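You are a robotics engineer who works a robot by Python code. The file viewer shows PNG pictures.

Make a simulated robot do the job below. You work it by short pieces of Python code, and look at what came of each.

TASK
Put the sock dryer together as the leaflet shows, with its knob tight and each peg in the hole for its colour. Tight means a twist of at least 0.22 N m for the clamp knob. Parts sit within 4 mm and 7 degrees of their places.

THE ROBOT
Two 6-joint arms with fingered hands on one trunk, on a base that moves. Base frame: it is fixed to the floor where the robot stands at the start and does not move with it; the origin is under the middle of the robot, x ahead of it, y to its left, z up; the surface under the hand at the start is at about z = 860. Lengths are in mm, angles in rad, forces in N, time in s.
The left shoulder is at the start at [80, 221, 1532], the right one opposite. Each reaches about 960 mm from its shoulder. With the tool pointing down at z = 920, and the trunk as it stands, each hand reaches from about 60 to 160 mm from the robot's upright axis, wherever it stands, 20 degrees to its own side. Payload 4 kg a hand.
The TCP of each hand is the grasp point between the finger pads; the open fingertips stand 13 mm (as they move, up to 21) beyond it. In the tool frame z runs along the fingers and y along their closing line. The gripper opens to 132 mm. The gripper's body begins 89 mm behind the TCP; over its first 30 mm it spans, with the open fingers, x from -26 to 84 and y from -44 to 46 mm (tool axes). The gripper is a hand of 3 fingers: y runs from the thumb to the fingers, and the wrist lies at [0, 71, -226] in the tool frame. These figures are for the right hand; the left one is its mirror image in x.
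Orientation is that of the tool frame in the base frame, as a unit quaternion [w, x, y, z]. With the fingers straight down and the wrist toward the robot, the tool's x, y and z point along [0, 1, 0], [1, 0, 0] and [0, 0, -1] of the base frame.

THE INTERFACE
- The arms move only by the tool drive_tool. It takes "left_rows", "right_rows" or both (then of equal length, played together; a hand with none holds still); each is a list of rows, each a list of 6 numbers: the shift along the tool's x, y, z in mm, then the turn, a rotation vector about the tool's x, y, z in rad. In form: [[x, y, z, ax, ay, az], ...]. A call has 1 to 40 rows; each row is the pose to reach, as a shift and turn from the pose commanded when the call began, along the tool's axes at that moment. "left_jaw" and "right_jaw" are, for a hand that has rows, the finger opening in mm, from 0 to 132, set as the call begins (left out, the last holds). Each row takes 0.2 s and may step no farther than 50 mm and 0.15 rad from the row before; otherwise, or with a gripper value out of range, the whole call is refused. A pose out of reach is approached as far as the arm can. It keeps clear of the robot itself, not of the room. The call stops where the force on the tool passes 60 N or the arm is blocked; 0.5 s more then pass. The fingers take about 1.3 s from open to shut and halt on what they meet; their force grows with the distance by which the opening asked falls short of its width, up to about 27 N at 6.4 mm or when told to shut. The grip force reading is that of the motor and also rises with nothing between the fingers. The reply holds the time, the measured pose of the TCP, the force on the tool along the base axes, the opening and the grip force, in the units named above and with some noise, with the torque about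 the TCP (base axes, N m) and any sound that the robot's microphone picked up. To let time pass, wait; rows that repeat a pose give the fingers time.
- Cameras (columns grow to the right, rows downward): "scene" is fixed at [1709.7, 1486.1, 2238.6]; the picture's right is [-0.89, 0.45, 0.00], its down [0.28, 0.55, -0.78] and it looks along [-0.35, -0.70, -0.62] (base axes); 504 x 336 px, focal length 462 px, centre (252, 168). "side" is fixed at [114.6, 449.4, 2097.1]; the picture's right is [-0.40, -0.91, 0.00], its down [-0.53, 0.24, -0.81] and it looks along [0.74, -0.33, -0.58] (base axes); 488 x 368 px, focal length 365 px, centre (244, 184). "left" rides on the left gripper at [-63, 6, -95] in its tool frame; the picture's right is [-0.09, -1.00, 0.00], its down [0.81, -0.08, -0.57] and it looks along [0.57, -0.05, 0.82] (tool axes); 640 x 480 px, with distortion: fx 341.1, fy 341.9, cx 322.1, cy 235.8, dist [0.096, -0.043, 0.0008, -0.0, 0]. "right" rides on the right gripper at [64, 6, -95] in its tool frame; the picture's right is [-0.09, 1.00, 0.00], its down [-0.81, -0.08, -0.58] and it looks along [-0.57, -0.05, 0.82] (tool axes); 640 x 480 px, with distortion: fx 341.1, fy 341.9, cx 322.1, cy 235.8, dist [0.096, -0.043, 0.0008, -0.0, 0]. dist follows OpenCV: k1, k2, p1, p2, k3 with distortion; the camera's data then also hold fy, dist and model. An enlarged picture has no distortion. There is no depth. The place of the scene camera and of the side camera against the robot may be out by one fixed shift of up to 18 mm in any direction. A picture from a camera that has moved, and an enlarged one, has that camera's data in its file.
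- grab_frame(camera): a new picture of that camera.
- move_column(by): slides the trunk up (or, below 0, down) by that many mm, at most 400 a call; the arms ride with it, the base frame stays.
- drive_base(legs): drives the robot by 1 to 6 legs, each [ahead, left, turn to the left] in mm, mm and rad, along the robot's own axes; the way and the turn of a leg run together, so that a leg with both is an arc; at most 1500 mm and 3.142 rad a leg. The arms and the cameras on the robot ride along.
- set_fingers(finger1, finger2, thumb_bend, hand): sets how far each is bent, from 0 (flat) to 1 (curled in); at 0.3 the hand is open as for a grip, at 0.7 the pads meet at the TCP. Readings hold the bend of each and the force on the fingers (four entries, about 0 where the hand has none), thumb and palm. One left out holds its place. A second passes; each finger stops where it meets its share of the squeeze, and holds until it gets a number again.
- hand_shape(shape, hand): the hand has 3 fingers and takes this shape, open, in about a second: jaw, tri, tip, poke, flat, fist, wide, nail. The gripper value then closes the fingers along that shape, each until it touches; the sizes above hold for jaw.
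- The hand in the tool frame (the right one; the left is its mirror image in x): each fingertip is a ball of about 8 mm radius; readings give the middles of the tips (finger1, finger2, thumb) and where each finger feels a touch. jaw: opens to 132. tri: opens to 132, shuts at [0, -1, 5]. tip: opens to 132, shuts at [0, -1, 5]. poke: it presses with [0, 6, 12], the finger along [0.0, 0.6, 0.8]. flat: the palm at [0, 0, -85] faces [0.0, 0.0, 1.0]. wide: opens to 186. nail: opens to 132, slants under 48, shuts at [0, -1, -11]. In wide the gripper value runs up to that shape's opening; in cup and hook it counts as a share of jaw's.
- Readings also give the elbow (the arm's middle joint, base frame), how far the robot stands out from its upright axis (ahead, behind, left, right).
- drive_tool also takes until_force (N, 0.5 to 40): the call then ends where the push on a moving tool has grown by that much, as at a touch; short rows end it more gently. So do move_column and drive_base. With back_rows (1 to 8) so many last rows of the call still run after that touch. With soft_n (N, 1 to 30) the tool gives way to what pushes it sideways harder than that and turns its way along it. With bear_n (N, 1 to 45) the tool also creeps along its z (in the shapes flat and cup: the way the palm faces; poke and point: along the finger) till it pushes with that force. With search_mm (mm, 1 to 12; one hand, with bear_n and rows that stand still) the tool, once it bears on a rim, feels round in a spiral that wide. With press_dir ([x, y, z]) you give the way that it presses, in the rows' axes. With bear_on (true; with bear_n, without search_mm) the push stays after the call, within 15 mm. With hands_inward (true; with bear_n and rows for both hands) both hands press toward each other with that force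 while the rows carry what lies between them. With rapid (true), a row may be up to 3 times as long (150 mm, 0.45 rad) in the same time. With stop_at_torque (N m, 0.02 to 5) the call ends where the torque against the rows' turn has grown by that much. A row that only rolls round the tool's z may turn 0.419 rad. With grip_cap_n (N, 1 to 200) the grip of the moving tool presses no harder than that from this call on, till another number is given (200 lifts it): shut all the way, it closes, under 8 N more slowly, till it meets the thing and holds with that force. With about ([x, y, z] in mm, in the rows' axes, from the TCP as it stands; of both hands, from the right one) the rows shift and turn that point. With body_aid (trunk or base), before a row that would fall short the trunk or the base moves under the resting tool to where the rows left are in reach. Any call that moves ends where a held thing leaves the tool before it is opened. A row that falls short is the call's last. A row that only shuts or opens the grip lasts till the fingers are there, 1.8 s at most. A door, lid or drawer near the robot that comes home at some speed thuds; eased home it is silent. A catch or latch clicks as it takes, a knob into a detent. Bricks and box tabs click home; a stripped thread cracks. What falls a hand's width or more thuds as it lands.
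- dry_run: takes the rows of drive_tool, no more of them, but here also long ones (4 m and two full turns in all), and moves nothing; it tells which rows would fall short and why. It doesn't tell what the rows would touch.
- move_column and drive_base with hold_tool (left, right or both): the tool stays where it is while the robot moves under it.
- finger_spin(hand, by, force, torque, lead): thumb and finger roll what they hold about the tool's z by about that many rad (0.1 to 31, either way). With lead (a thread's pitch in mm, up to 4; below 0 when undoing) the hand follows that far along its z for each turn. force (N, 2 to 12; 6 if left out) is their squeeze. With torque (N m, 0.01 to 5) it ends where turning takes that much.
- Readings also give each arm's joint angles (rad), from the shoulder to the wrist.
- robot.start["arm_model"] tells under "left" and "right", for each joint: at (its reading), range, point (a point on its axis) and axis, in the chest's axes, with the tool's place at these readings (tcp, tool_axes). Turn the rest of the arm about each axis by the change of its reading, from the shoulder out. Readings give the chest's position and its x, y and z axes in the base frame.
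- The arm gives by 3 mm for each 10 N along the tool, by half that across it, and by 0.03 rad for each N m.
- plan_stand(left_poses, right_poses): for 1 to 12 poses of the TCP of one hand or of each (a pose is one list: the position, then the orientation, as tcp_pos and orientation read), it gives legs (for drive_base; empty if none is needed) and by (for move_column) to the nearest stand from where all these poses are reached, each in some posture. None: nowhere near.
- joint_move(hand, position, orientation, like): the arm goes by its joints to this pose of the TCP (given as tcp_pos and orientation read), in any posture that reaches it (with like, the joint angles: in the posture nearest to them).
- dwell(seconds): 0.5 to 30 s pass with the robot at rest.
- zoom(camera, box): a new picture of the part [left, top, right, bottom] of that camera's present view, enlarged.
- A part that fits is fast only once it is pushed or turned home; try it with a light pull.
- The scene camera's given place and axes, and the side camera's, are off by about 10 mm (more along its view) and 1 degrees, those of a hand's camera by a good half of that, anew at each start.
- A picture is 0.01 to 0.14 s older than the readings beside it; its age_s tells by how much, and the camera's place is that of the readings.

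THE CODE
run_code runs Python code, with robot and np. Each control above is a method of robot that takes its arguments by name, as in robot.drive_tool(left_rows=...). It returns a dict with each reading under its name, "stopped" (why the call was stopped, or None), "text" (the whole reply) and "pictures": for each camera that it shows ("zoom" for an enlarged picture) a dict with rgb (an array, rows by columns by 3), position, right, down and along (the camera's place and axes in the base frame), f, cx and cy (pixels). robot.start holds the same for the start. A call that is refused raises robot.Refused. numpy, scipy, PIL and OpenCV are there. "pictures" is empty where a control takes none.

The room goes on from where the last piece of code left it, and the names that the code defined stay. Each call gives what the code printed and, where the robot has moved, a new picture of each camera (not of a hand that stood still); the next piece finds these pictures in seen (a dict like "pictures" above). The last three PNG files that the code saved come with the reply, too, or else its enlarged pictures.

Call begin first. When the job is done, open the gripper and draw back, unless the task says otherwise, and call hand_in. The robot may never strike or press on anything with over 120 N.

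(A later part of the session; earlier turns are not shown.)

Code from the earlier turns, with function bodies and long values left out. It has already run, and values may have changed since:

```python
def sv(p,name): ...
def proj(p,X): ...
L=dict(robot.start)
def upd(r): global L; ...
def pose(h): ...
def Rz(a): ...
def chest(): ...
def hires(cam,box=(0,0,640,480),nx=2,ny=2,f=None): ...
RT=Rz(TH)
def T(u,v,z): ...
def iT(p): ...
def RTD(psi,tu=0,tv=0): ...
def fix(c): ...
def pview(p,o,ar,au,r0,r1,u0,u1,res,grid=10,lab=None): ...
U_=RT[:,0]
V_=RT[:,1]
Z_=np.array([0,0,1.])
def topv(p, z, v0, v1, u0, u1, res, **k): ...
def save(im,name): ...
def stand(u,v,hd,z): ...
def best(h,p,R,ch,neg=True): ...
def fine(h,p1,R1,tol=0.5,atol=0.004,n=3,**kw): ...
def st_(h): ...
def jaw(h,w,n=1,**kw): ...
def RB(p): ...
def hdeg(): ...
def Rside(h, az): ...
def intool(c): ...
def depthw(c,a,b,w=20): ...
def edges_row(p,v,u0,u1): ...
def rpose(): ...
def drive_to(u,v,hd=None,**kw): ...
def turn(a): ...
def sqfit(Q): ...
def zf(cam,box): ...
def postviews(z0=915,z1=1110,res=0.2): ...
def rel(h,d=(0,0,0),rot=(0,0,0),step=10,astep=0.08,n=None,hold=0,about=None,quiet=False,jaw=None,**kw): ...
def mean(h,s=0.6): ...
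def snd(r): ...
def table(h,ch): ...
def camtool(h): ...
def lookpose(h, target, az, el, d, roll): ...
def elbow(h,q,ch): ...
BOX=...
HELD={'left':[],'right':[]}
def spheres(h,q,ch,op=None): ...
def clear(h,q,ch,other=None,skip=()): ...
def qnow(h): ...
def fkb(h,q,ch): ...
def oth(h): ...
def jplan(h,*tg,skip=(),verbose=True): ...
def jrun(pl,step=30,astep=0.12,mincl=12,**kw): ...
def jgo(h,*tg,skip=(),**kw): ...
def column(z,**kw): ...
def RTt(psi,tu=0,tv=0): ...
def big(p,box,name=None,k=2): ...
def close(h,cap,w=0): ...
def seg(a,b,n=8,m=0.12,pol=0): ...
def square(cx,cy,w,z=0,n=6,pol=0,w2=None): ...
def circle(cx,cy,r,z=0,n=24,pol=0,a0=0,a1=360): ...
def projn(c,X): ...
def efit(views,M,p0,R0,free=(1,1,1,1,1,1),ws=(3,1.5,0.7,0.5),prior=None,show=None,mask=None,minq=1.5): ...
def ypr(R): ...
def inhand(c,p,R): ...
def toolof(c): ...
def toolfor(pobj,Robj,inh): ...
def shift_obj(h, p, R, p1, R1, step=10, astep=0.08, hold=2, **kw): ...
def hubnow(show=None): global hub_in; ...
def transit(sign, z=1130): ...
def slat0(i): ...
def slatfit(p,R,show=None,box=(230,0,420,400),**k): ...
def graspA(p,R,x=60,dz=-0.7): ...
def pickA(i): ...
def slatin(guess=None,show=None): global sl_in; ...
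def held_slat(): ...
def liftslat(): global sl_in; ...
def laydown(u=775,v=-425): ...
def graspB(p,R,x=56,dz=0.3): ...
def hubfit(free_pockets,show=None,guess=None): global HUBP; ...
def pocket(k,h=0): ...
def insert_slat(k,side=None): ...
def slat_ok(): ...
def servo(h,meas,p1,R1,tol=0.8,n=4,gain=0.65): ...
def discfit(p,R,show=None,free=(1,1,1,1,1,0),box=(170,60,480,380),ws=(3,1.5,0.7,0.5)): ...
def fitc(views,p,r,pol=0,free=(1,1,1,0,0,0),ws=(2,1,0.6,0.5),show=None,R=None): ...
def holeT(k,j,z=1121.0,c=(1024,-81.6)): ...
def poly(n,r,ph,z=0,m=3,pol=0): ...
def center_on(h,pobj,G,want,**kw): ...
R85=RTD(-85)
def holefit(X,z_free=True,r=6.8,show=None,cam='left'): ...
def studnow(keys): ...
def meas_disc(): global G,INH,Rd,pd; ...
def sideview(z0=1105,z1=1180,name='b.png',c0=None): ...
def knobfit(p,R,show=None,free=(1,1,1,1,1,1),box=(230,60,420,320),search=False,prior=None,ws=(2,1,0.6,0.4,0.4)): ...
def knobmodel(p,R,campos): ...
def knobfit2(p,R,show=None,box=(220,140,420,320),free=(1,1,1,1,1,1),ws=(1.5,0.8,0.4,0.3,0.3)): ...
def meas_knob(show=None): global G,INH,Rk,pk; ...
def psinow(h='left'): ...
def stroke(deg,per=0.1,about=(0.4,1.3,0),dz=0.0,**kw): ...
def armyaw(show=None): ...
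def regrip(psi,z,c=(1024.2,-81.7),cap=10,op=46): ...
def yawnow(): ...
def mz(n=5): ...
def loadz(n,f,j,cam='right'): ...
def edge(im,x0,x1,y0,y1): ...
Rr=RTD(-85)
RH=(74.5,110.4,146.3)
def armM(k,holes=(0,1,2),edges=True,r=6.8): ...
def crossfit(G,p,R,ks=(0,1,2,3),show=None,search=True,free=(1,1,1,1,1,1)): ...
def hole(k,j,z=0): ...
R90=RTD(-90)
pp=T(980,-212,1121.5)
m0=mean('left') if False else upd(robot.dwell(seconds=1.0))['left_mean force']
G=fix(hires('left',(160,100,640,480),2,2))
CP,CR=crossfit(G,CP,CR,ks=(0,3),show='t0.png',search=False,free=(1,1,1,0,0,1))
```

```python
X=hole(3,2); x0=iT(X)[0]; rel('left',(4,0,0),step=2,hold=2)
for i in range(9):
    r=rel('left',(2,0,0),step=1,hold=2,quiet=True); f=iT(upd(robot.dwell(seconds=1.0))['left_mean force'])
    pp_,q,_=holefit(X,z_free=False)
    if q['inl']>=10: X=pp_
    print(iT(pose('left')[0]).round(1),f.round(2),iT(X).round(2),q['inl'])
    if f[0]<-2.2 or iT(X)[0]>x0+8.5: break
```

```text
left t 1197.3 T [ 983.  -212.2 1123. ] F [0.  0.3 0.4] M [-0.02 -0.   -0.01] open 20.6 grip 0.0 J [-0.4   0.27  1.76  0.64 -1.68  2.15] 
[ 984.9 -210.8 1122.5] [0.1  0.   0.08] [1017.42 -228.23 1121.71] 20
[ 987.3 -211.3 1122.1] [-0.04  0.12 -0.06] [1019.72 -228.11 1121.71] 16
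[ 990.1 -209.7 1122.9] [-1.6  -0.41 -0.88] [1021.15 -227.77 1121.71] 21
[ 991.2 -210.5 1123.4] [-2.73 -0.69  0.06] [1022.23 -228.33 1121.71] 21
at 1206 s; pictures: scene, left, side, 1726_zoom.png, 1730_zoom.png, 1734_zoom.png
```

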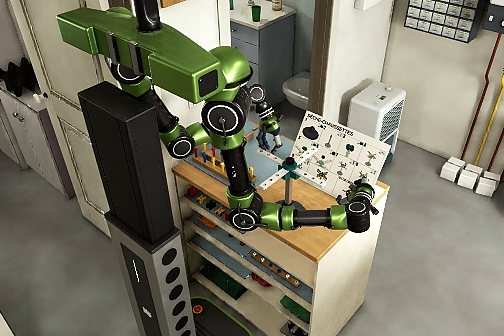

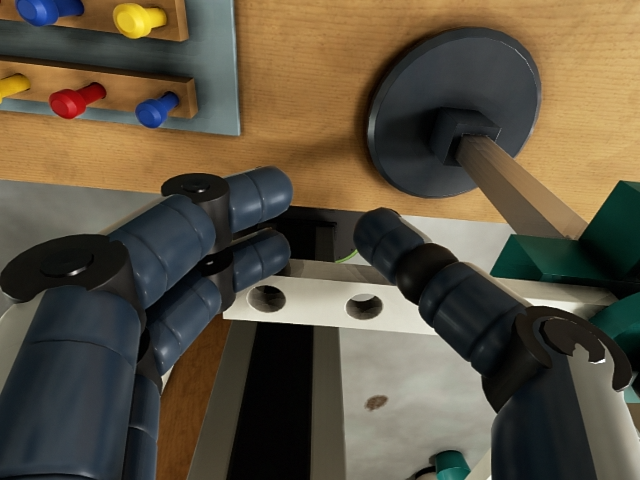

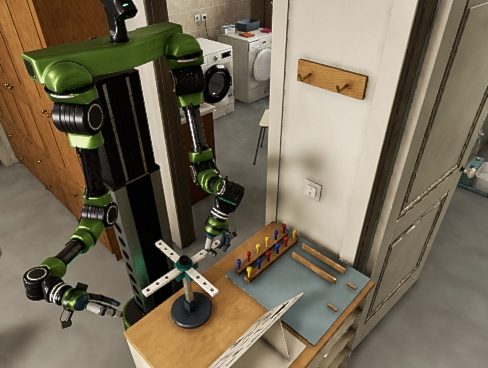

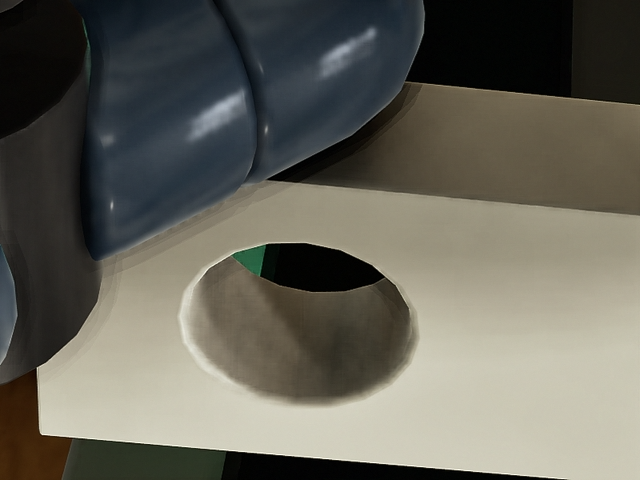

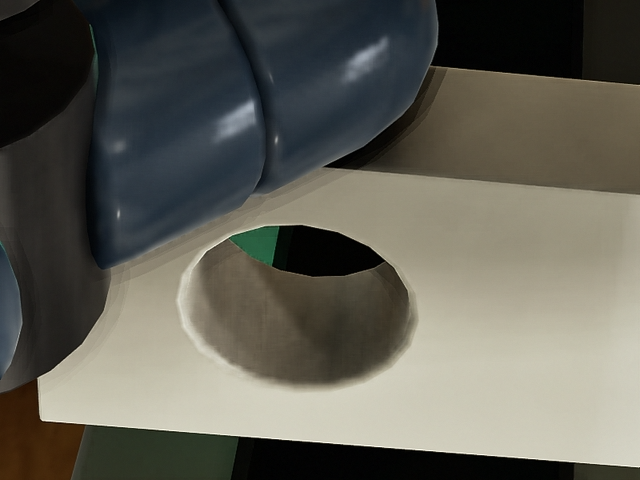

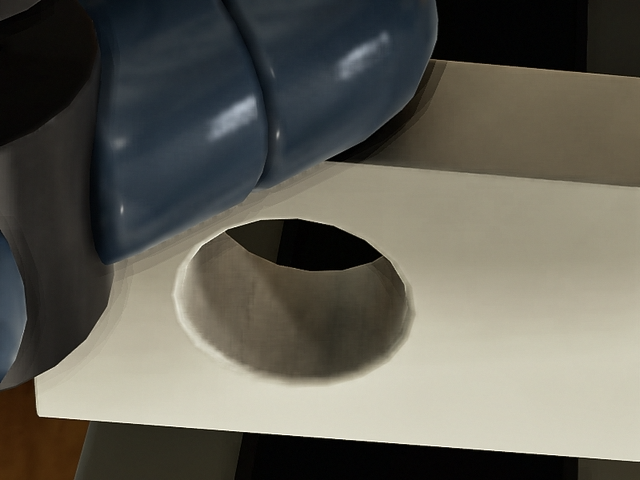

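```python
for i in range(2):
    f=iT(upd(robot.dwell(seconds=2.0))['left_mean force']); X,q,_=holefit(X,z_free=False); print(f.round(2),iT(X).round(2))
rel('left',(-10,0,0),step=2,hold=2); upd(robot.dwell(seconds=0.6)); X,q,_=holefit(X,z_free=False); print(iT(X).round(2))
Gs=zf('left',(400,80,560,200)); save(topv(Gs,930,-110,-54,996,1052,0.08,grid=0),'a.png')
rel('left',(-5,0,60),step=10,hold=0)
Rr=RTD(-85); r=jgo('left',(T(1024,-82,1225)+Rr[:,0]*15,Rr),left_jaw=125); upd(robot.dwell(seconds=0.6))
G=fix(hires('left',(0,0,640,360),3,2)); CP,CR=crossfit(G,T(1024.3,-81.7,1121.5),RT@Rz(-2),ks=(0,1,3))
for k in (0,1,3): crossfit(G,CP,CR,ks=(k,),search=False,free=(1,1,0,0,0,1))
```

```text
[-2.74 -0.41  0.18] [1022.23 -228.39 1121.71]
[-2.78 -0.72  0.1 ] [1022.3  -228.4  1121.71]
left t 1211.8 T [ 980.8 -210.4 1122.8] F [-1.4  0.7 -0.6] M [-0.06  0.02  0.01] open 20.9 grip 0.0 J [-0.4   0.27  1.75  0.64 -1.68  2.15] 
[1019.43 -227.88 1121.71]
left t 1214.4 T [ 975.9 -211.4 1182.5] F [-0.2 -0.  -0.1] M [ 0.   -0.02  0.  ] open 21.0 grip 0.1 J [-0.39  0.35  1.83  0.66 -1.8   2.24] 
  -> [-0.7   0.43  1.83  0.48 -1.71  2.56] clear (39.0, 'knob2') margin 0.3 zmin 1182
left t 1216.1 T [1037.6  -80.2 1222.3] F [ 0.5 -0.4  0. ] M [-0.    0.02 -0.01] open 124.8 grip 0.2 J [-0.71  0.44  1.83  0.47 -1.71  2.57] 
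cross [1025.75  -82.28 1120.18] [-2.01 -0.02  0.08] {'n': 122, 'N': 144, 'med': 0.074, 'inl': 120}
cross [1025.69  -82.1  1120.18] [-2.12 -0.02  0.08] {'n': 46, 'N': 48, 'med': 0.038, 'inl': 46}
cross [1025.66  -82.35 1120.18] [-2.04 -0.02  0.08] {'n': 39, 'N': 48, 'med': 0.092, 'inl': 38}
cross [1025.6   -82.22 1120.18] [-1.93 -0.02  0.08] {'n': 41, 'N': 48, 'med': 0.095, 'inl': 41}
at 1217 s; pictures: scene, left, side, a.png
```

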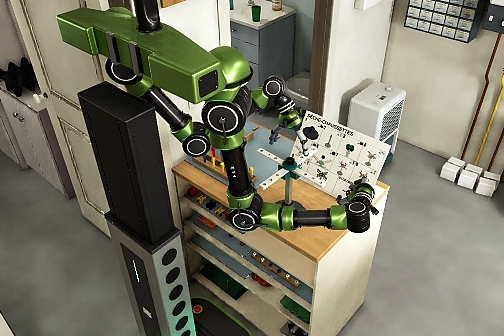

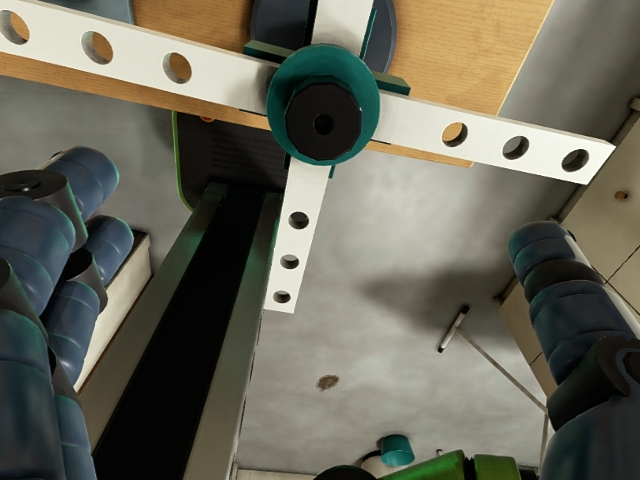

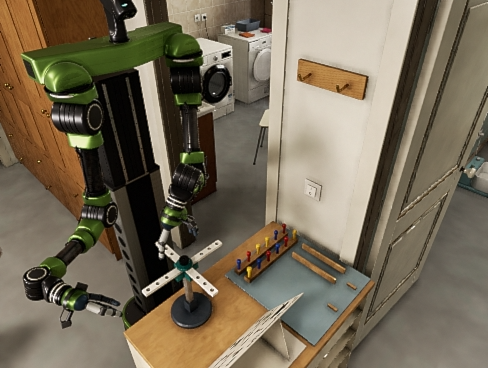

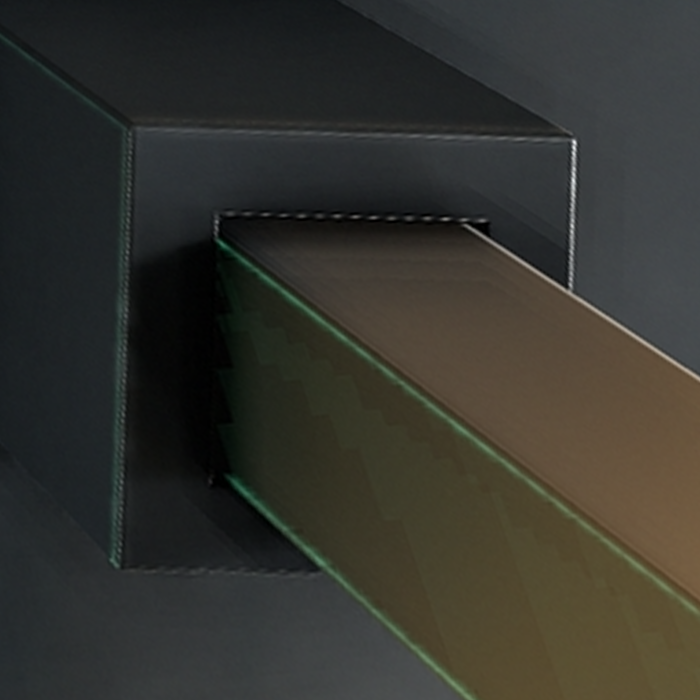

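```python
print('robot',rpose())
for u,v in [(1491,-241),(1540,-241),(1580,-250)]:
    ch=stand(u,v,180,1585); print('stand',u,v)
    for k,psi in [(0,-90),(0,-75),(2,-90),(2,-75),(1,0),(3,0),(1,10),(3,10)]:
        o=[]
        for j in range(3):
            o.append([round(float(best('left',hole(k,j,z),RTD(psi),ch)[0]),2) for z in (17,100)])
        print('  arm',k,psi,o)
    for (pu,pv,psi) in [(1021,-401,-90),(961,-461,-90),(961,-341,-90),(1021,-341,-90),(961,-581,70),(1021,-641,90),(961,-641,90),(1021,-521,45),(961,-521,45),(1021,-581,60)]:
        o=[]
        for z in (937,1010):
            m,q=best('left',T(pu,pv,z),RTD(psi),ch); o.append((round(float(m),2),None if q is None else clear('left',q,ch,skip=[k for k in BOX if k[0]=='p' and k!='post'])))
        print('  peg',pu,pv,psi,o)
```

```text
robot [1490.809 -240.909 -179.85 ]
stand 1491 -241
  arm 0 -90 [[0.46, 0.26], [0.46, 0.25], [0.42, 0.24]]
  arm 0 -75 [[0.29, 0.22], [0.23, 0.17], [0.17, 0.11]]
  arm 2 -90 [[0.51, 0.34], [0.55, 0.38], [0.6, 0.43]]
  arm 2 -75 [[0.51, 0.42], [0.56, 0.48], [0.62, 0.53]]
  arm 1 0 [[0.51, 0.34], [0.54, 0.37], [0.58, 0.42]]
  arm 3 0 [[0.47, 0.27], [0.45, 0.26], [0.39, 0.26]]
  arm 1 10 [[0.43, 0.27], [0.46, 0.3], [0.5, 0.34]]
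  arm 3 10 [[0.4, 0.21], [0.4, 0.21], [0.42, 0.21]]
  peg 1021 -401 -90 [(0.45, (32.0, 'rackF0')), (0.28, (64.0, 'S-v6'))]
  peg 961 -461 -90 [(0.4, (32.0, 'rackN0')), (0.23, (105.0, 'rackN0'))]
  peg 961 -341 -90 [(0.57, (32.0, 'rackN0')), (0.4, (44.0, 'S-v6'))]
  peg 1021 -341 -90 [(0.55, (32.0, 'rackF0')), (0.38, (22.0, 'S-v6'))]
  peg 961 -581 70 [(0.78, (32.0, 'wall4')), (0.6, (30.0, 'switch6'))]
  peg 1021 -641 90 [(0.64, (-16.0, 'wall6')), (0.47, (-16.0, 'wall6'))]
  peg 961 -641 90 [(0.66, (-16.0, 'wall6')), (0.48, (-16.0, 'wall6'))]
  peg 1021 -521 45 [(0.77, (33.0, 'rackN2')), (0.65, (97.0, 'switch6'))]
  peg 961 -521 45 [(0.78, (28.0, 'rails2')), (0.66, (97.0, 'switch6'))]
  peg 1021 -581 60 [(0.88, (33.0, 'rackF0')), (0.7, (34.0, 'switch6'))]
stand 1540 -241
  arm 0 -90 [[0.46, 0.27], [0.45, 0.26], [0.46, 0.25]]
  arm 0 -75 [[0.37, 0.29], [0.31, 0.24], [0.26, 0.19]]
  arm 2 -90 [[0.56, 0.4], [0.62, 0.45], [0.42, 0.52]]
  arm 2 -75 [[0.59, 0.49], [0.65, 0.55], [0.56, 0.62]]
  arm 1 0 [[0.59, 0.42], [0.63, 0.46], [0.63, 0.51]]
  arm 3 0 [[0.47, 0.34], [0.41, 0.33], [0.35, 0.27]]
  arm 1 10 [[0.52, 0.35], [0.56, 0.39], [0.54, 0.44]]
  arm 3 10 [[0.46, 0.28], [0.47, 0.27], [0.47, 0.27]]
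  peg 1021 -401 -90 [(0.47, (32.0, 'rackF0')), (0.31, (64.0, 'S-v6'))]
  peg 961 -461 -90 [(0.46, (32.0, 'rackN0')), (0.28, (105.0, 'rackN0'))]
  peg 961 -341 -90 [(0.61, (32.0, 'rackN0')), (0.43, (44.0, 'S-v6'))]
  peg 1021 -341 -90 [(0.56, (32.0, 'rackF0')), (0.39, (22.0, 'S-v6'))]
  peg 961 -581 70 [(0.81, (32.0, 'wall4')), (0.63, (30.0, 'switch6'))]
  peg 1021 -641 90 [(0.65, (-16.0, 'wall6')), (0.48, (-16.0, 'wall6'))]
  peg 961 -641 90 [(0.7, (-16.0, 'wall6')), (0.52, (-16.0, 'wall6'))]
  peg 1021 -521 45 [(0.77, (33.0, 'rackN2')), (0.66, (97.0, 'switch6'))]
  peg 961 -521 45 [(0.8, (28.0, 'rails2')), (0.68, (97.0, 'switch6'))]
  peg 1021 -581 60 [(0.88, (33.0, 'rackF0')), (0.7, (34.0, 'switch6'))]
stand 1580 -250
  arm 0 -90 [[0.48, 0.31], [0.47, 0.28], [0.46, 0.27]]
  arm 0 -75 [[0.42, 0.34], [0.36, 0.29], [0.31, 0.24]]
  arm 2 -90 [[0.63, 0.47], [0.33, 0.55], [-9.0, 0.17]]
  arm 2 -75 [[0.65, 0.56], [0.49, 0.63], [-9.0, 0.39]]
  arm 1 0 [[0.68, 0.51], [0.6, 0.56], [0.34, 0.57]]
  arm 3 0 [[0.46, 0.38], [0.4, 0.32], [0.34, 0.27]]
  arm 1 10 [[0.61, 0.44], [0.52, 0.49], [0.18, 0.47]]
  arm 3 10 [[0.52, 0.35], [0.52, 0.34], [0.5, 0.33]]
  peg 1021 -401 -90 [(0.52, (32.0, 'rackF0')), (0.35, (64.0, 'S-v6'))]
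  peg 961 -461 -90 [(0.51, (32.0, 'rackN0')), (0.35, (105.0, 'rackN0'))]
  peg 961 -341 -90 [(0.51, (32.0, 'rackN0')), (0.49, (44.0, 'S-v6'))]
  peg 1021 -341 -90 [(0.6, (32.0, 'rackF0')), (0.43, (22.0, 'S-v6'))]
  peg 961 -581 70 [(0.68, (32.0, 'wall4')), (0.66, (30.0, 'switch6'))]
  peg 1021 -641 90 [(0.66, (-16.0, 'wall6')), (0.49, (-16.0, 'wall6'))]
  peg 961 -641 90 [(0.46, (-16.0, 'wall6')), (0.55, (-16.0, 'wall6'))]
  peg 1021 -521 45 [(0.81, (33.0, 'rackN2')), (0.69, (97.0, 'switch6'))]
  peg 961 -521 45 [(0.82, (28.0, 'rails2')), (0.72, (97.0, 'switch6'))]
  peg 1021 -581 60 [(0.89, (33.0, 'rackF0')), (0.7, (34.0, 'switch6'))]
at 1217 s; pictures: none, as the robot has not moved
```

```python
r=jgo('left',(T(1000,-230,1215),R85),(T(950,-400,1180),R90),(T(975,-401,1010),R90),left_jaw=70)
upd(robot.dwell(seconds=0.6)); VP=[fix(hires('left',(0,0,640,480),2,2))]
r=jgo('left',(T(1019,-401,975),R90)); upd(robot.dwell(seconds=0.6)); VP.append(zf('left',(230,70,410,205))); sv(VP[1],'a.png')
save(topv(VP[0],940,-560,-300,930,1060,0.25,grid=10),'t0.png')
save(pview(VP[0],U_*1021,V_,Z_,-440,-360,880,950,0.1,grid=5,lab=10),'b.png')
```

```text
-> [-0.37  0.32  1.97  0.65 -1.87  2.36] clear (48.0, 'knob2') margin 0.14 zmin 1215
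  -> [ 0.02  0.34  1.83  0.8  -2.03  1.97] clear (72.0, 'S-v2') margin -0.03 zmin 1180
  -> [ 0.03  0.15  1.57  0.71 -1.71  1.65] clear (55.0, 'pN21') margin 0.3 zmin 1010
NOT RUN
  -> [ 0.03  0.03  1.61  0.7  -1.65  1.59] clear (-1.0, 'knob2') margin 0.36 zmin 975
NOT RUN
at 1218 s; pictures: scene, side, a.png, t0.png, b.png
```

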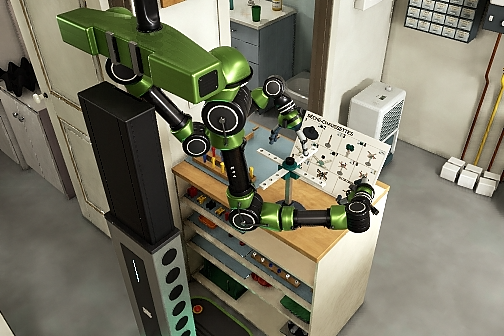

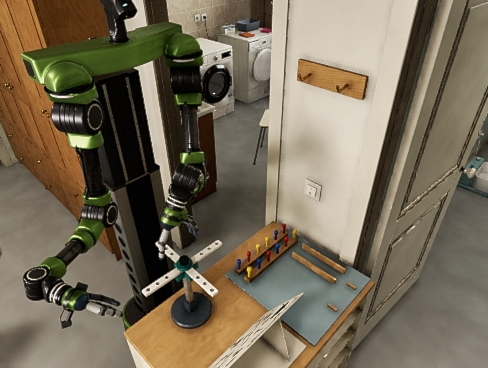

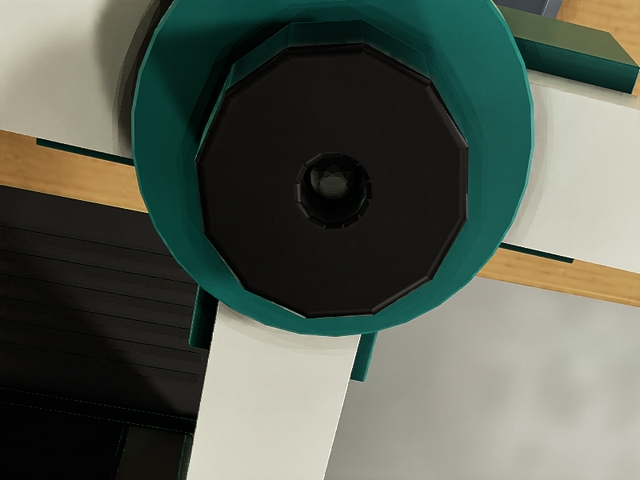

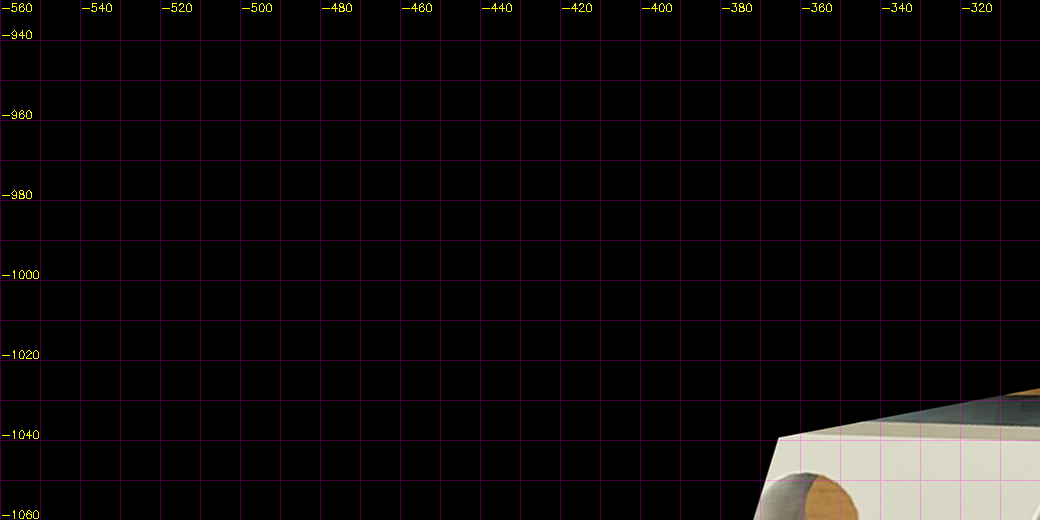

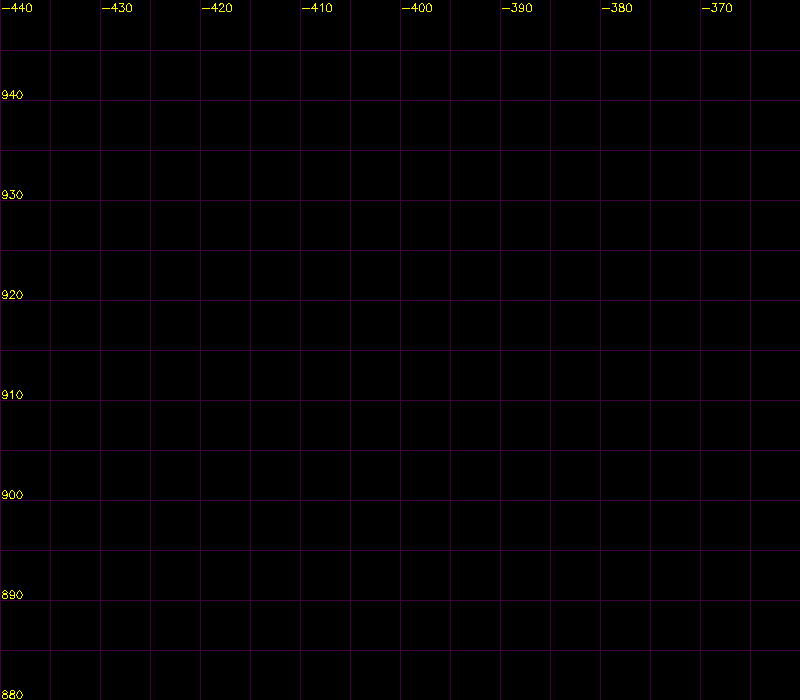

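```python
class Stop(Exception): pass
def must(r):
    if r is None or (isinstance(r,dict) and r.get('stopped')): raise Stop('move failed')
    return r
for P_,psi in [(T(930,-370,1215),-70),(T(930,-370,1215),-60),(T(930,-350,1215),-65),(T(950,-400,1100),-80)]:
    print(iT(P_),psi,best('left',P_,RTD(psi),chest())[0])
VIA={1:[(T(930,-350,1215),RTD(-65)),(T(950,-400,1100),RTD(-80))]}
must(jgo('left',(T(1000,-230,1215),RTD(-75)),*VIA[1],(T(975,-401,1010),R90),left_jaw=70))
upd(robot.dwell(seconds=0.6)); VP=[fix(hires('left',(0,0,640,480),2,2))]
must(jgo('left',(T(1019,-401,975),R90))); upd(robot.dwell(seconds=0.6)); VP.append(zf('left',(230,70,410,205))); sv(VP[1],'a.png')
save(topv(VP[0],940,-560,-300,930,1060,0.25,grid=10),'t0.png')
save(pview(VP[0],U_*1021,V_,Z_,-440,-360,880,950,0.1,grid=5,lab=10),'b.png')
```

```text
[ 930. -370. 1215.] -70 0.13335579194831437
[ 930. -370. 1215.] -60 0.20590527012181115
[ 930. -350. 1215.] -65 0.19176362523522017
[ 950. -400. 1100.] -80 0.2293085523504963
  -> [-0.39  0.3   2.01  0.56 -1.8   2.49] clear (49.0, 'knob2') margin 0.21 zmin 1215
  -> [-0.1   0.36  1.91  0.61 -1.82  2.4 ] clear (76.0, 'knob2') margin 0.19 zmin 1215
  -> [ 0.02  0.22  1.74  0.71 -1.78  1.94] clear (86.0, 'S-v4') margin 0.23 zmin 1100
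  -> [ 0.03  0.15  1.57  0.71 -1.71  1.65] clear (55.0, 'pN21') margin 0.3 zmin 1010
left t 1222.0 T [ 978.7 -403.7 1013.3] F [-0.3  0.  -0.4] M [-0.02 -0.    0.  ] open 70.2 grip 0.1 J [ 0.03  0.13  1.61  0.71 -1.72  1.66] 
  -> [ 0.02  0.03  1.62  0.7  -1.65  1.6 ] clear (21.0, 'pF20') margin 0.36 zmin 975
left t 1223.5 T [1017.9 -401.1  975.2] F [ 0.   0.5 -0.2] M [-0.01  0.    0.  ] open 70.2 grip 0.0 J [ 0.02  0.02  1.63  0.7  -1.65  1.61]
at 1224 s; pictures: scene, left, side, a.png, t0.png, b.png
```

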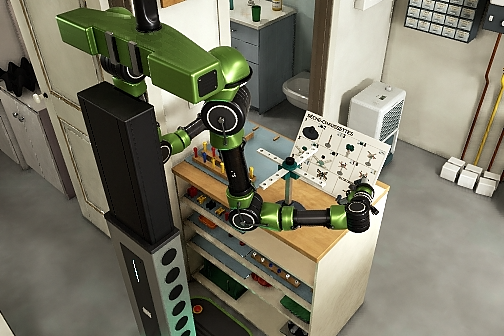

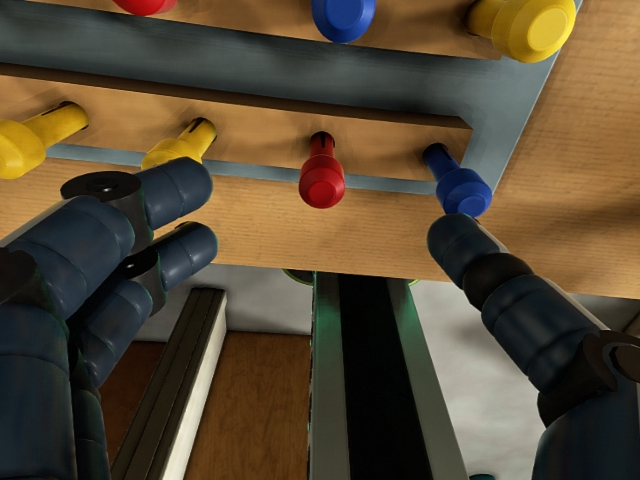

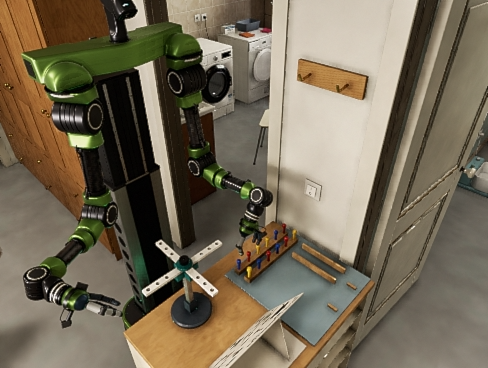

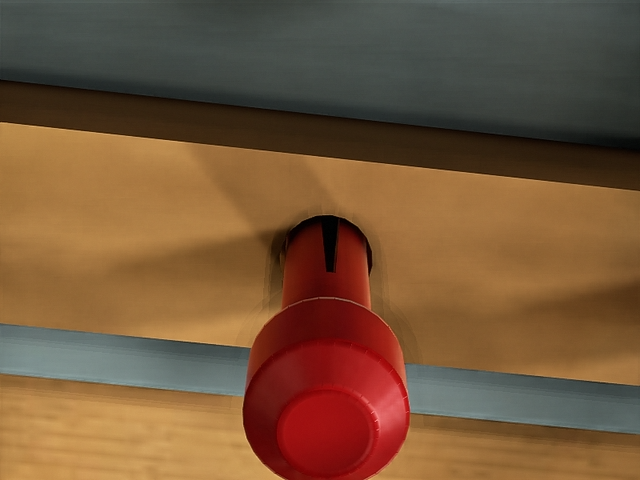

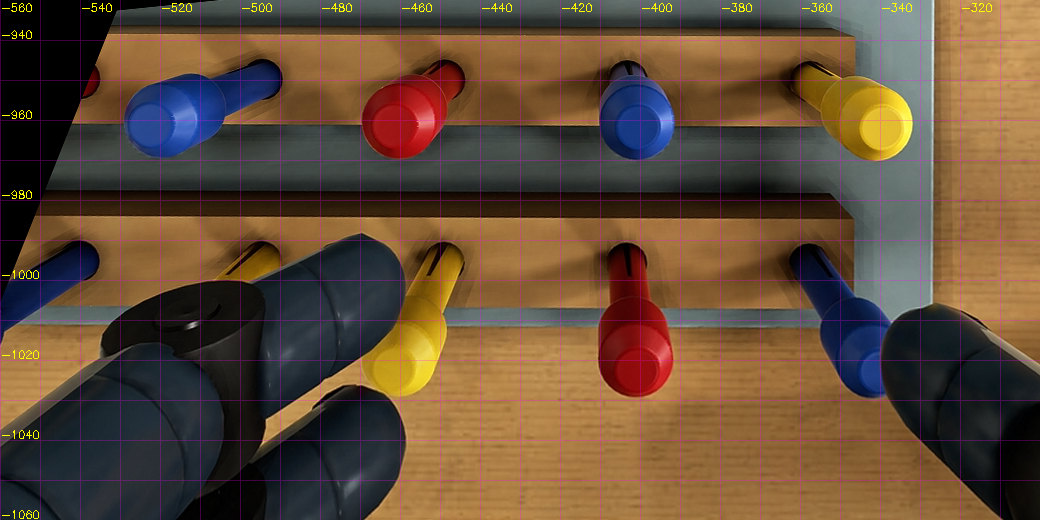

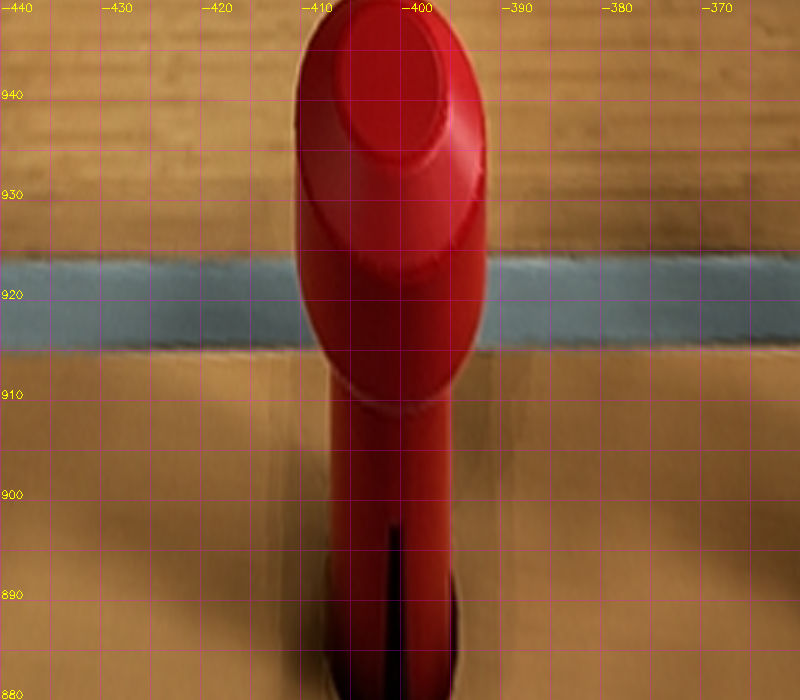

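```python
VP.append(zf('left',(270,125,375,215)))
V2=[VP[0],VP[2]]
for r_,z_,a0,a1 in [(5.6,941.5,0,360),(9.5,936.5,0,360),(9.5,923.5,120,240)]:
    for dr in (-0.3,0,0.3):
        pp,_,q=efit(V2,circle(0,0,r_+dr,n=24,a0=a0,a1=a1),T(1021.3,-401,z_),RT,free=(1,1,1,0,0,0),ws=(1,0.6,0.4,0.3),show='a.png' if (z_==936.5 and dr==0) else None); print(r_+dr,iT(pp).round(2),q)
sv(VP[2],'a.png')
```

```text
5.3 [1020.05 -400.74  943.56] {'n': 34, 'N': 48, 'med': 0.067, 'inl': 30}
5.6 [1020.42 -401.15  943.01] {'n': 33, 'N': 48, 'med': 0.084, 'inl': 27}
5.8999999999999995 [1021.43 -401.09  941.89] {'n': 24, 'N': 48, 'med': 0.07, 'inl': 18}
9.2 [1018.55 -401.5   942.17] {'n': 37, 'N': 48, 'med': 0.082, 'inl': 33}
9.5 [1020.17 -401.26  939.24] {'n': 38, 'N': 48, 'med': 0.048, 'inl': 37}
9.8 [1021.8  -401.07  936.13] {'n': 28, 'N': 48, 'med': 0.046, 'inl': 27}
9.2 [1020.13 -401.42  927.17] {'n': 42, 'N': 48, 'med': 0.047, 'inl': 38}
9.5 [1020.34 -401.35  927.76] {'n': 42, 'N': 48, 'med': 0.078, 'inl': 38}
9.8 [1020.41 -401.31  928.56] {'n': 42, 'N': 48, 'med': 0.062, 'inl': 41}
at 1224 s; pictures: a.png
```

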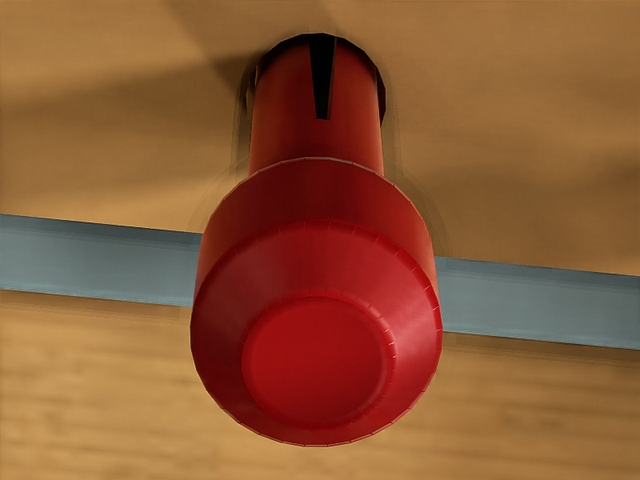

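```python
PLEN=None
def pegmodel(p,R,campos,shank=(-34,-50),tip=False):
    c=R.T@(campos-p); a=np.degrees(np.arctan2(c[1],c[0])); dh=np.hypot(c[0],c[1])
    M=[circle(0,0,9.5,z=-4,n=20,a0=a+95,a1=a+275),circle(0,0,9.5,z=-16,n=14,a0=a-70,a1=a+80),circle(0,0,9.5,z=-4,n=8,a0=a-70,a1=a+90),circle(0,0,5.5,z=0,n=10)]
    def sil(r,zs):
        b=np.degrees(np.arccos(min(0.99,r/dh))); o=[]
        for s in (-1,1):
            t=np.radians(a+s*b)
            for z in zs: o.append([r*np.cos(t),r*np.sin(t),z,0,0,1,0])
        return np.array(o)
    M.append(sil(9.5,(-7,-10,-13)))
    if shank: M.append(sil(6.0,np.arange(shank[0],shank[1],-2.5)))
    if tip: M.append(circle(0,0,TIPR,z=-PLEN,n=12,a0=a-55,a1=a+65))
    return np.vstack(M)
def pegbox(c,pts,m=22):
    uv=proj(c,pts); x0,y0=uv.min(0)-m; x1,y1=uv.max(0)+m; w=max(x1-x0,(y1-y0)*4/3,107); h=w*3/4; x,y=(x0+x1)/2,(y0+y1)/2
    x=min(max(x,w/2),640-w/2); y=min(max(y,h/2),480-h/2); return [x-w/2,y-h/2,x+w/2,y+h/2]
def pegrack(p,show=None,search=True,zfix=None):
    c=robot.grab_frame(camera='left')['pictures']['left']; G=zf('left',pegbox(c,[p,p-Z_*25],m=38))
    M=pegmodel(p,RT,G['position'],shank=None)
    if search:
        cs=[]
        for du in (-3,0,3):
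            for dv in (-3,0,3):
                o=efit(G,M,p+T(du,dv,0),RT,free=(1,1,0,0,0,0),ws=(2,1,0.6)); cs.append((o[2]['inl'],-o[2]['med'],len(cs),o))
        p=max(cs)[3][0]
    p,R,q=efit(G,M,p,RT,free=(1,1,1,0,0,0),ws=(0.8,0.5,0.4,0.3),show=show); ih=inhand(G,p,R)[0]; print('peg',iT(p).round(2),q,'in hand',ih.round(2)); return p,G,ih,q
pp,G,ih,q=pegrack(T(1020.3,-401.3,943),show='a.png')
jaw('left',34,n=2)
WANT=np.array([0.4,2.0,-6.2])
d=center_on('left',pp,G,WANT); r=rel('left',(d[0],d[1],-(ih[2]-12)),step=6,hold=3); upd(robot.dwell(seconds=0.6))
pp,G,ih,q=pegrack(pp,show='b.png')
```

```text
peg [1020.81 -401.29  942.22] {'n': 48, 'N': 58, 'med': 0.027, 'inl': 48} in hand [ 1.93  0.85 31.03]
left t 1225.5 T [1017.7 -401.2  975.5] F [-0.1 -0.4  0.3] M [-0.02 -0.02  0.02] open 34.7 grip 0.0 J [ 0.02  0.02  1.63  0.7  -1.65  1.61] 
left t 1227.2 T [1019.9 -399.2  955.5] F [0.3 0.3 0.1] M [-0.04 -0.01 -0.01] open 34.3 grip 0.1 J [ 0.02  0.02  1.58  0.7  -1.61  1.57] 
peg [1021.26 -400.31  942.33] {'n': 45, 'N': 58, 'med': 0.017, 'inl': 45} in hand [ 0.99  1.17 11.17]
at 1228 s; pictures: scene, left, side, a.png, b.png
```

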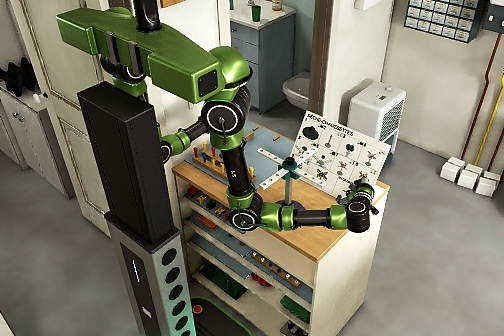

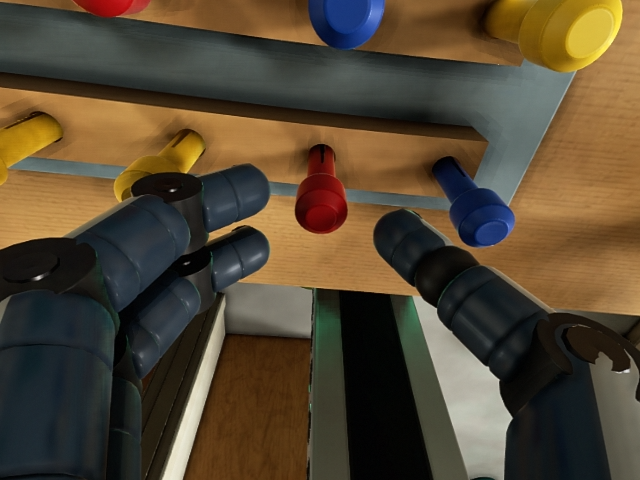

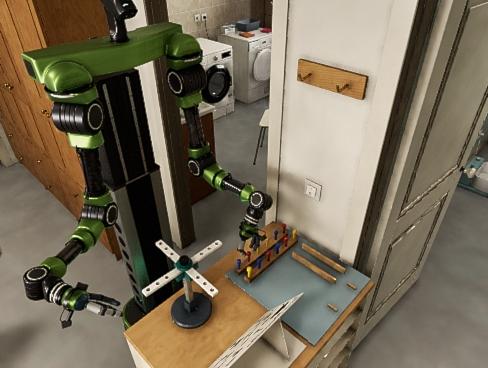

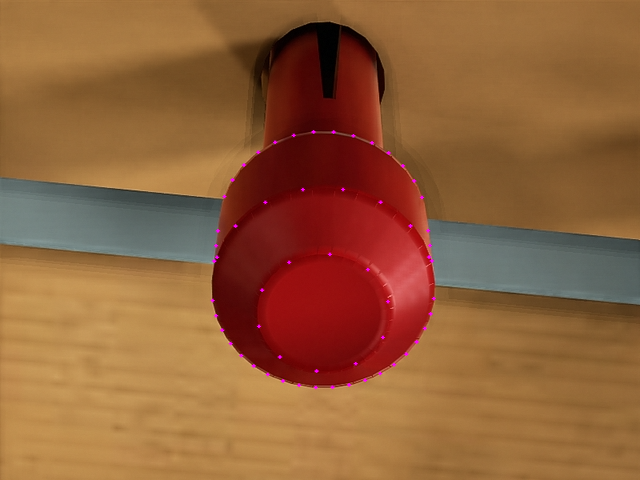

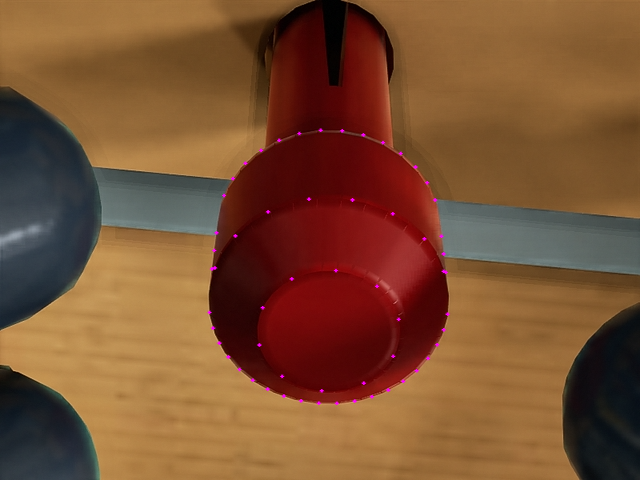

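```python
d=center_on('left',pp,G,WANT); r=rel('left',(d[0]*.7,d[1]*.7,-(ih[2]-WANT[2])),step=4,hold=3); upd(robot.dwell(seconds=0.6))
pp,G,ih,q=pegrack(pp,search=False)
if np.abs(ih-WANT).max()>1.2:
    d=center_on('left',pp,G,WANT); r=rel('left',(d[0]*.7,d[1]*.7,-(ih[2]-WANT[2])*.7),step=2,hold=3); upd(robot.dwell(seconds=0.6)); pp,G,ih,q=pegrack(pp,search=False)
close('left',8)
r=rel('left',(0,0,8),step=2,hold=1,until_force=5); upd(robot.dwell(seconds=0.6)); st_('left'); print(L['left_touch'],L['left_finger forces'],L['left_mean force'])
sv(zf('left',(230,130,410,265)),'a.png')
```

```text
left t 1229.4 T [1021.  -399.5  937.3] F [-0.5 -0.8  0.2] M [ 0.03 -0.    0.  ] open 34.3 grip 0.0 J [ 0.02  0.02  1.52  0.7  -1.56  1.54] 
peg [1021.54 -401.68  941.93] {'n': 48, 'N': 58, 'med': 0.014, 'inl': 48} in hand [ 0.41  2.28 -6.93]
left t 1232.8 T [1021.1 -399.6  937.3] F [ 1.2 -1.   0.6] M [-0.03 -0.02 -0.03] open 10.9 grip 8.2 J [ 0.02  0.02  1.52  0.7  -1.56  1.54] 
 tips [[-12.1, 13.3, 4.7], [12.3, 12.6, 4.6], [-0.6, -14.3, 2.8]] touch [[-6.6, 8.9, 4.6], [5.4, 8.8, 5.3], [-0.7, -8.4, 4.6]] ff [3.8, 3.7, 0.0, 0.0, 7.2, 0.0]
left t 1234.0 T [1019.6 -399.9  943.9] F [1.  0.  0.6] M [-0.04  0.01  0.01] open 10.9 grip 8.1 J [ 0.02  0.02  1.54  0.7  -1.58  1.55] 
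left t 1234.6 T [1019.7 -399.9  943.9] F [-0.2 -0.2  0.1] M [-0.03 -0.01  0.  ] open 10.9 grip 8.3 J [ 0.02  0.02  1.54  0.7  -1.58  1.55] 
[[-6.9, 9.2, 5.2], [6.1, 8.7, 4.8], [-0.1, -7.4, 4.1]] [3.9, 3.7, 0.1, 0.0, 7.3, 0.0] [-0.01, -0.35, -0.07]
at 1235 s; pictures: scene, left, side, a.png
```

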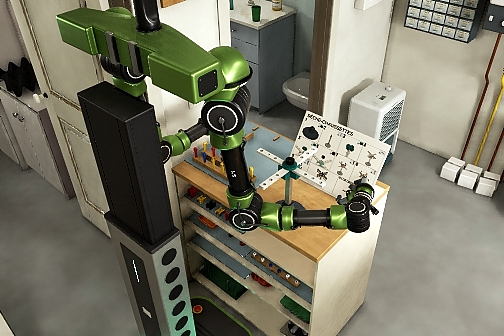

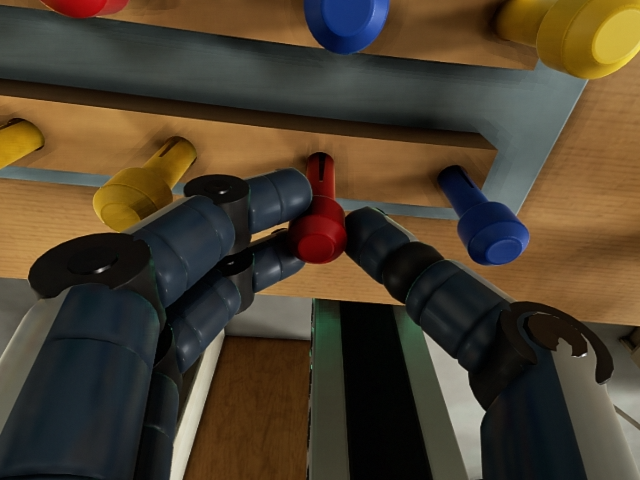

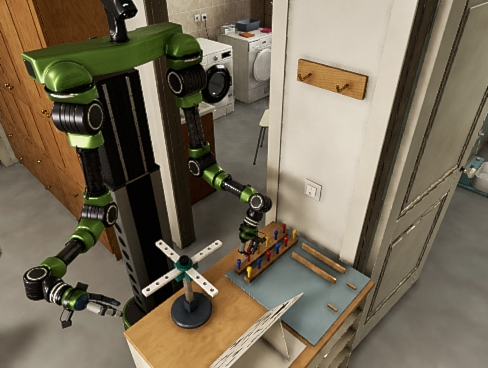

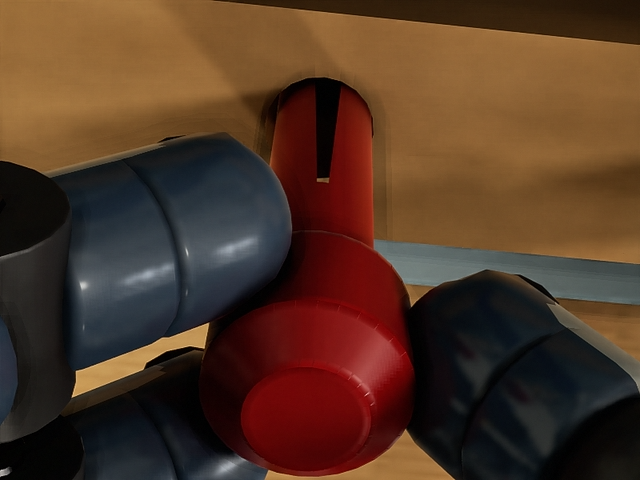

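```python
r=rel('left',(0.7,0,22),step=2,hold=0,until_force=4)
r=rel('left',(0,0,55),step=8,hold=2); upd(robot.dwell(seconds=0.6)); print(L['left_touch'],L['left_finger forces'])
Gp=zf('left',(225,125,415,270)); sv(Gp,'a.png')
```

```text
left t 1237.5 T [1020.7 -399.4  965.7] F [ 0.2 -0.5 -0.7] M [0.   0.   0.03] open 10.4 grip 8.5 J [ 0.02  0.02  1.61  0.7  -1.63  1.59] 
left t 1239.3 T [1020.6 -398.4 1021.8] F [ 0.4 -0.4  0.1] M [0.01 0.03 0.02] open 10.4 grip 8.6 J [ 0.02  0.02  1.77  0.71 -1.75  1.7 ] 
[[-6.4, 8.5, 5.0], [7.5, 7.8, 4.9], [0.4, -8.3, 3.8]] [4.1, 3.9, 0.0, 0.0, 7.2, 0.1]
at 1240 s; pictures: scene, left, side, a.png
```

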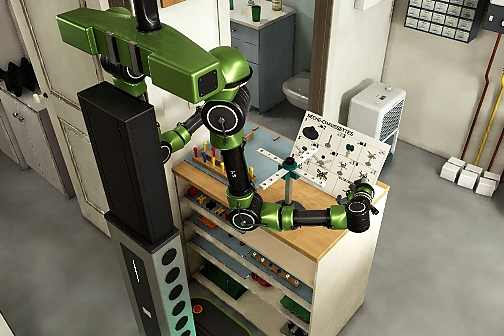

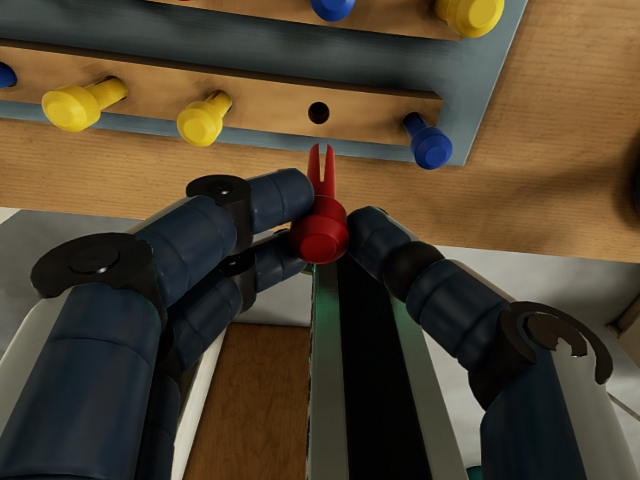

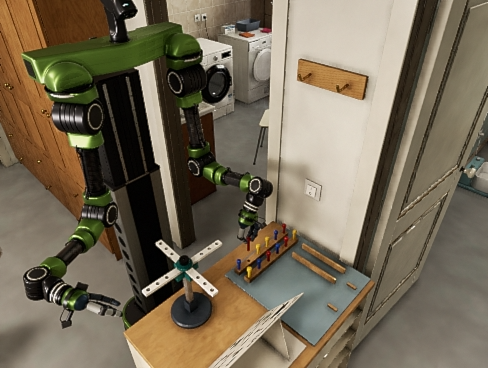

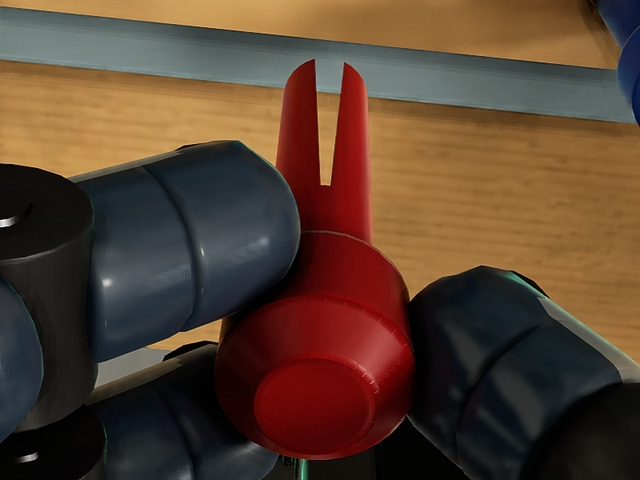

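```python
BOX.pop('pF1'); PEGS=[((0,2,z),7) for z in (20,35,50,62)]; HELD['left']=PEGS
H0=hole(0,0); print(iT(H0))
must(jgo('left',(T(970,-400,1100),RTD(-80)),(T(950,-350,1215),RTD(-65)),(T(1080,-220,1215),RTD(-80)),(H0+Z_*88-R90[:,1]*2,R90),step=16,astep=0.07))
upd(robot.dwell(seconds=0.6)); print(L['left_touch'],L['left_opening'])
c=robot.grab_frame(camera='right')['pictures']['right']; Zr=zf('right',pegbox(c,[H0+Z_*100,H0-Z_*5],m=25)); save(pview(Zr,V_*iT(H0)[1],-U_,Z_,-1135,-1065,1110,1225,0.14,grid=5,lab=10),'b.png')
Gp=zf('left',(215,105,425,270)); sv(Gp,'a.png')
```

```text
[1100.203  -84.889 1120.205]
  -> [ 0.02  0.17  1.81  0.71 -1.79  1.96] clear (45.0, 'pN114') margin 0.22 zmin 1022
  -> [-0.11  0.32  1.97  0.61 -1.83  2.42] clear (90.0, 'pN114') margin 0.17 zmin 1100
  -> [-0.49  0.16  2.21  0.56 -1.85  2.54] clear (23.0, 'S-v14') margin 0.16 zmin 1214
  -> [-0.78  0.32  1.95  0.49 -1.72  2.56] clear (15.0, 'S+u14') margin 0.28 zmin 1208
left t 1247.8 T [1102.6  -82.5 1207.7] F [ 0.9 -0.5 -0.5] M [ 0.01  0.02 -0.03] open 11.4 grip 8.0 J [-0.8   0.31  1.98  0.47 -1.73  2.57] 
[[-6.9, 7.9, 5.3], [7.7, 7.8, 5.3], [0.5, -8.2, 3.7]] 11.4
at 1248 s; pictures: scene, left, side, b.png, a.png
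```

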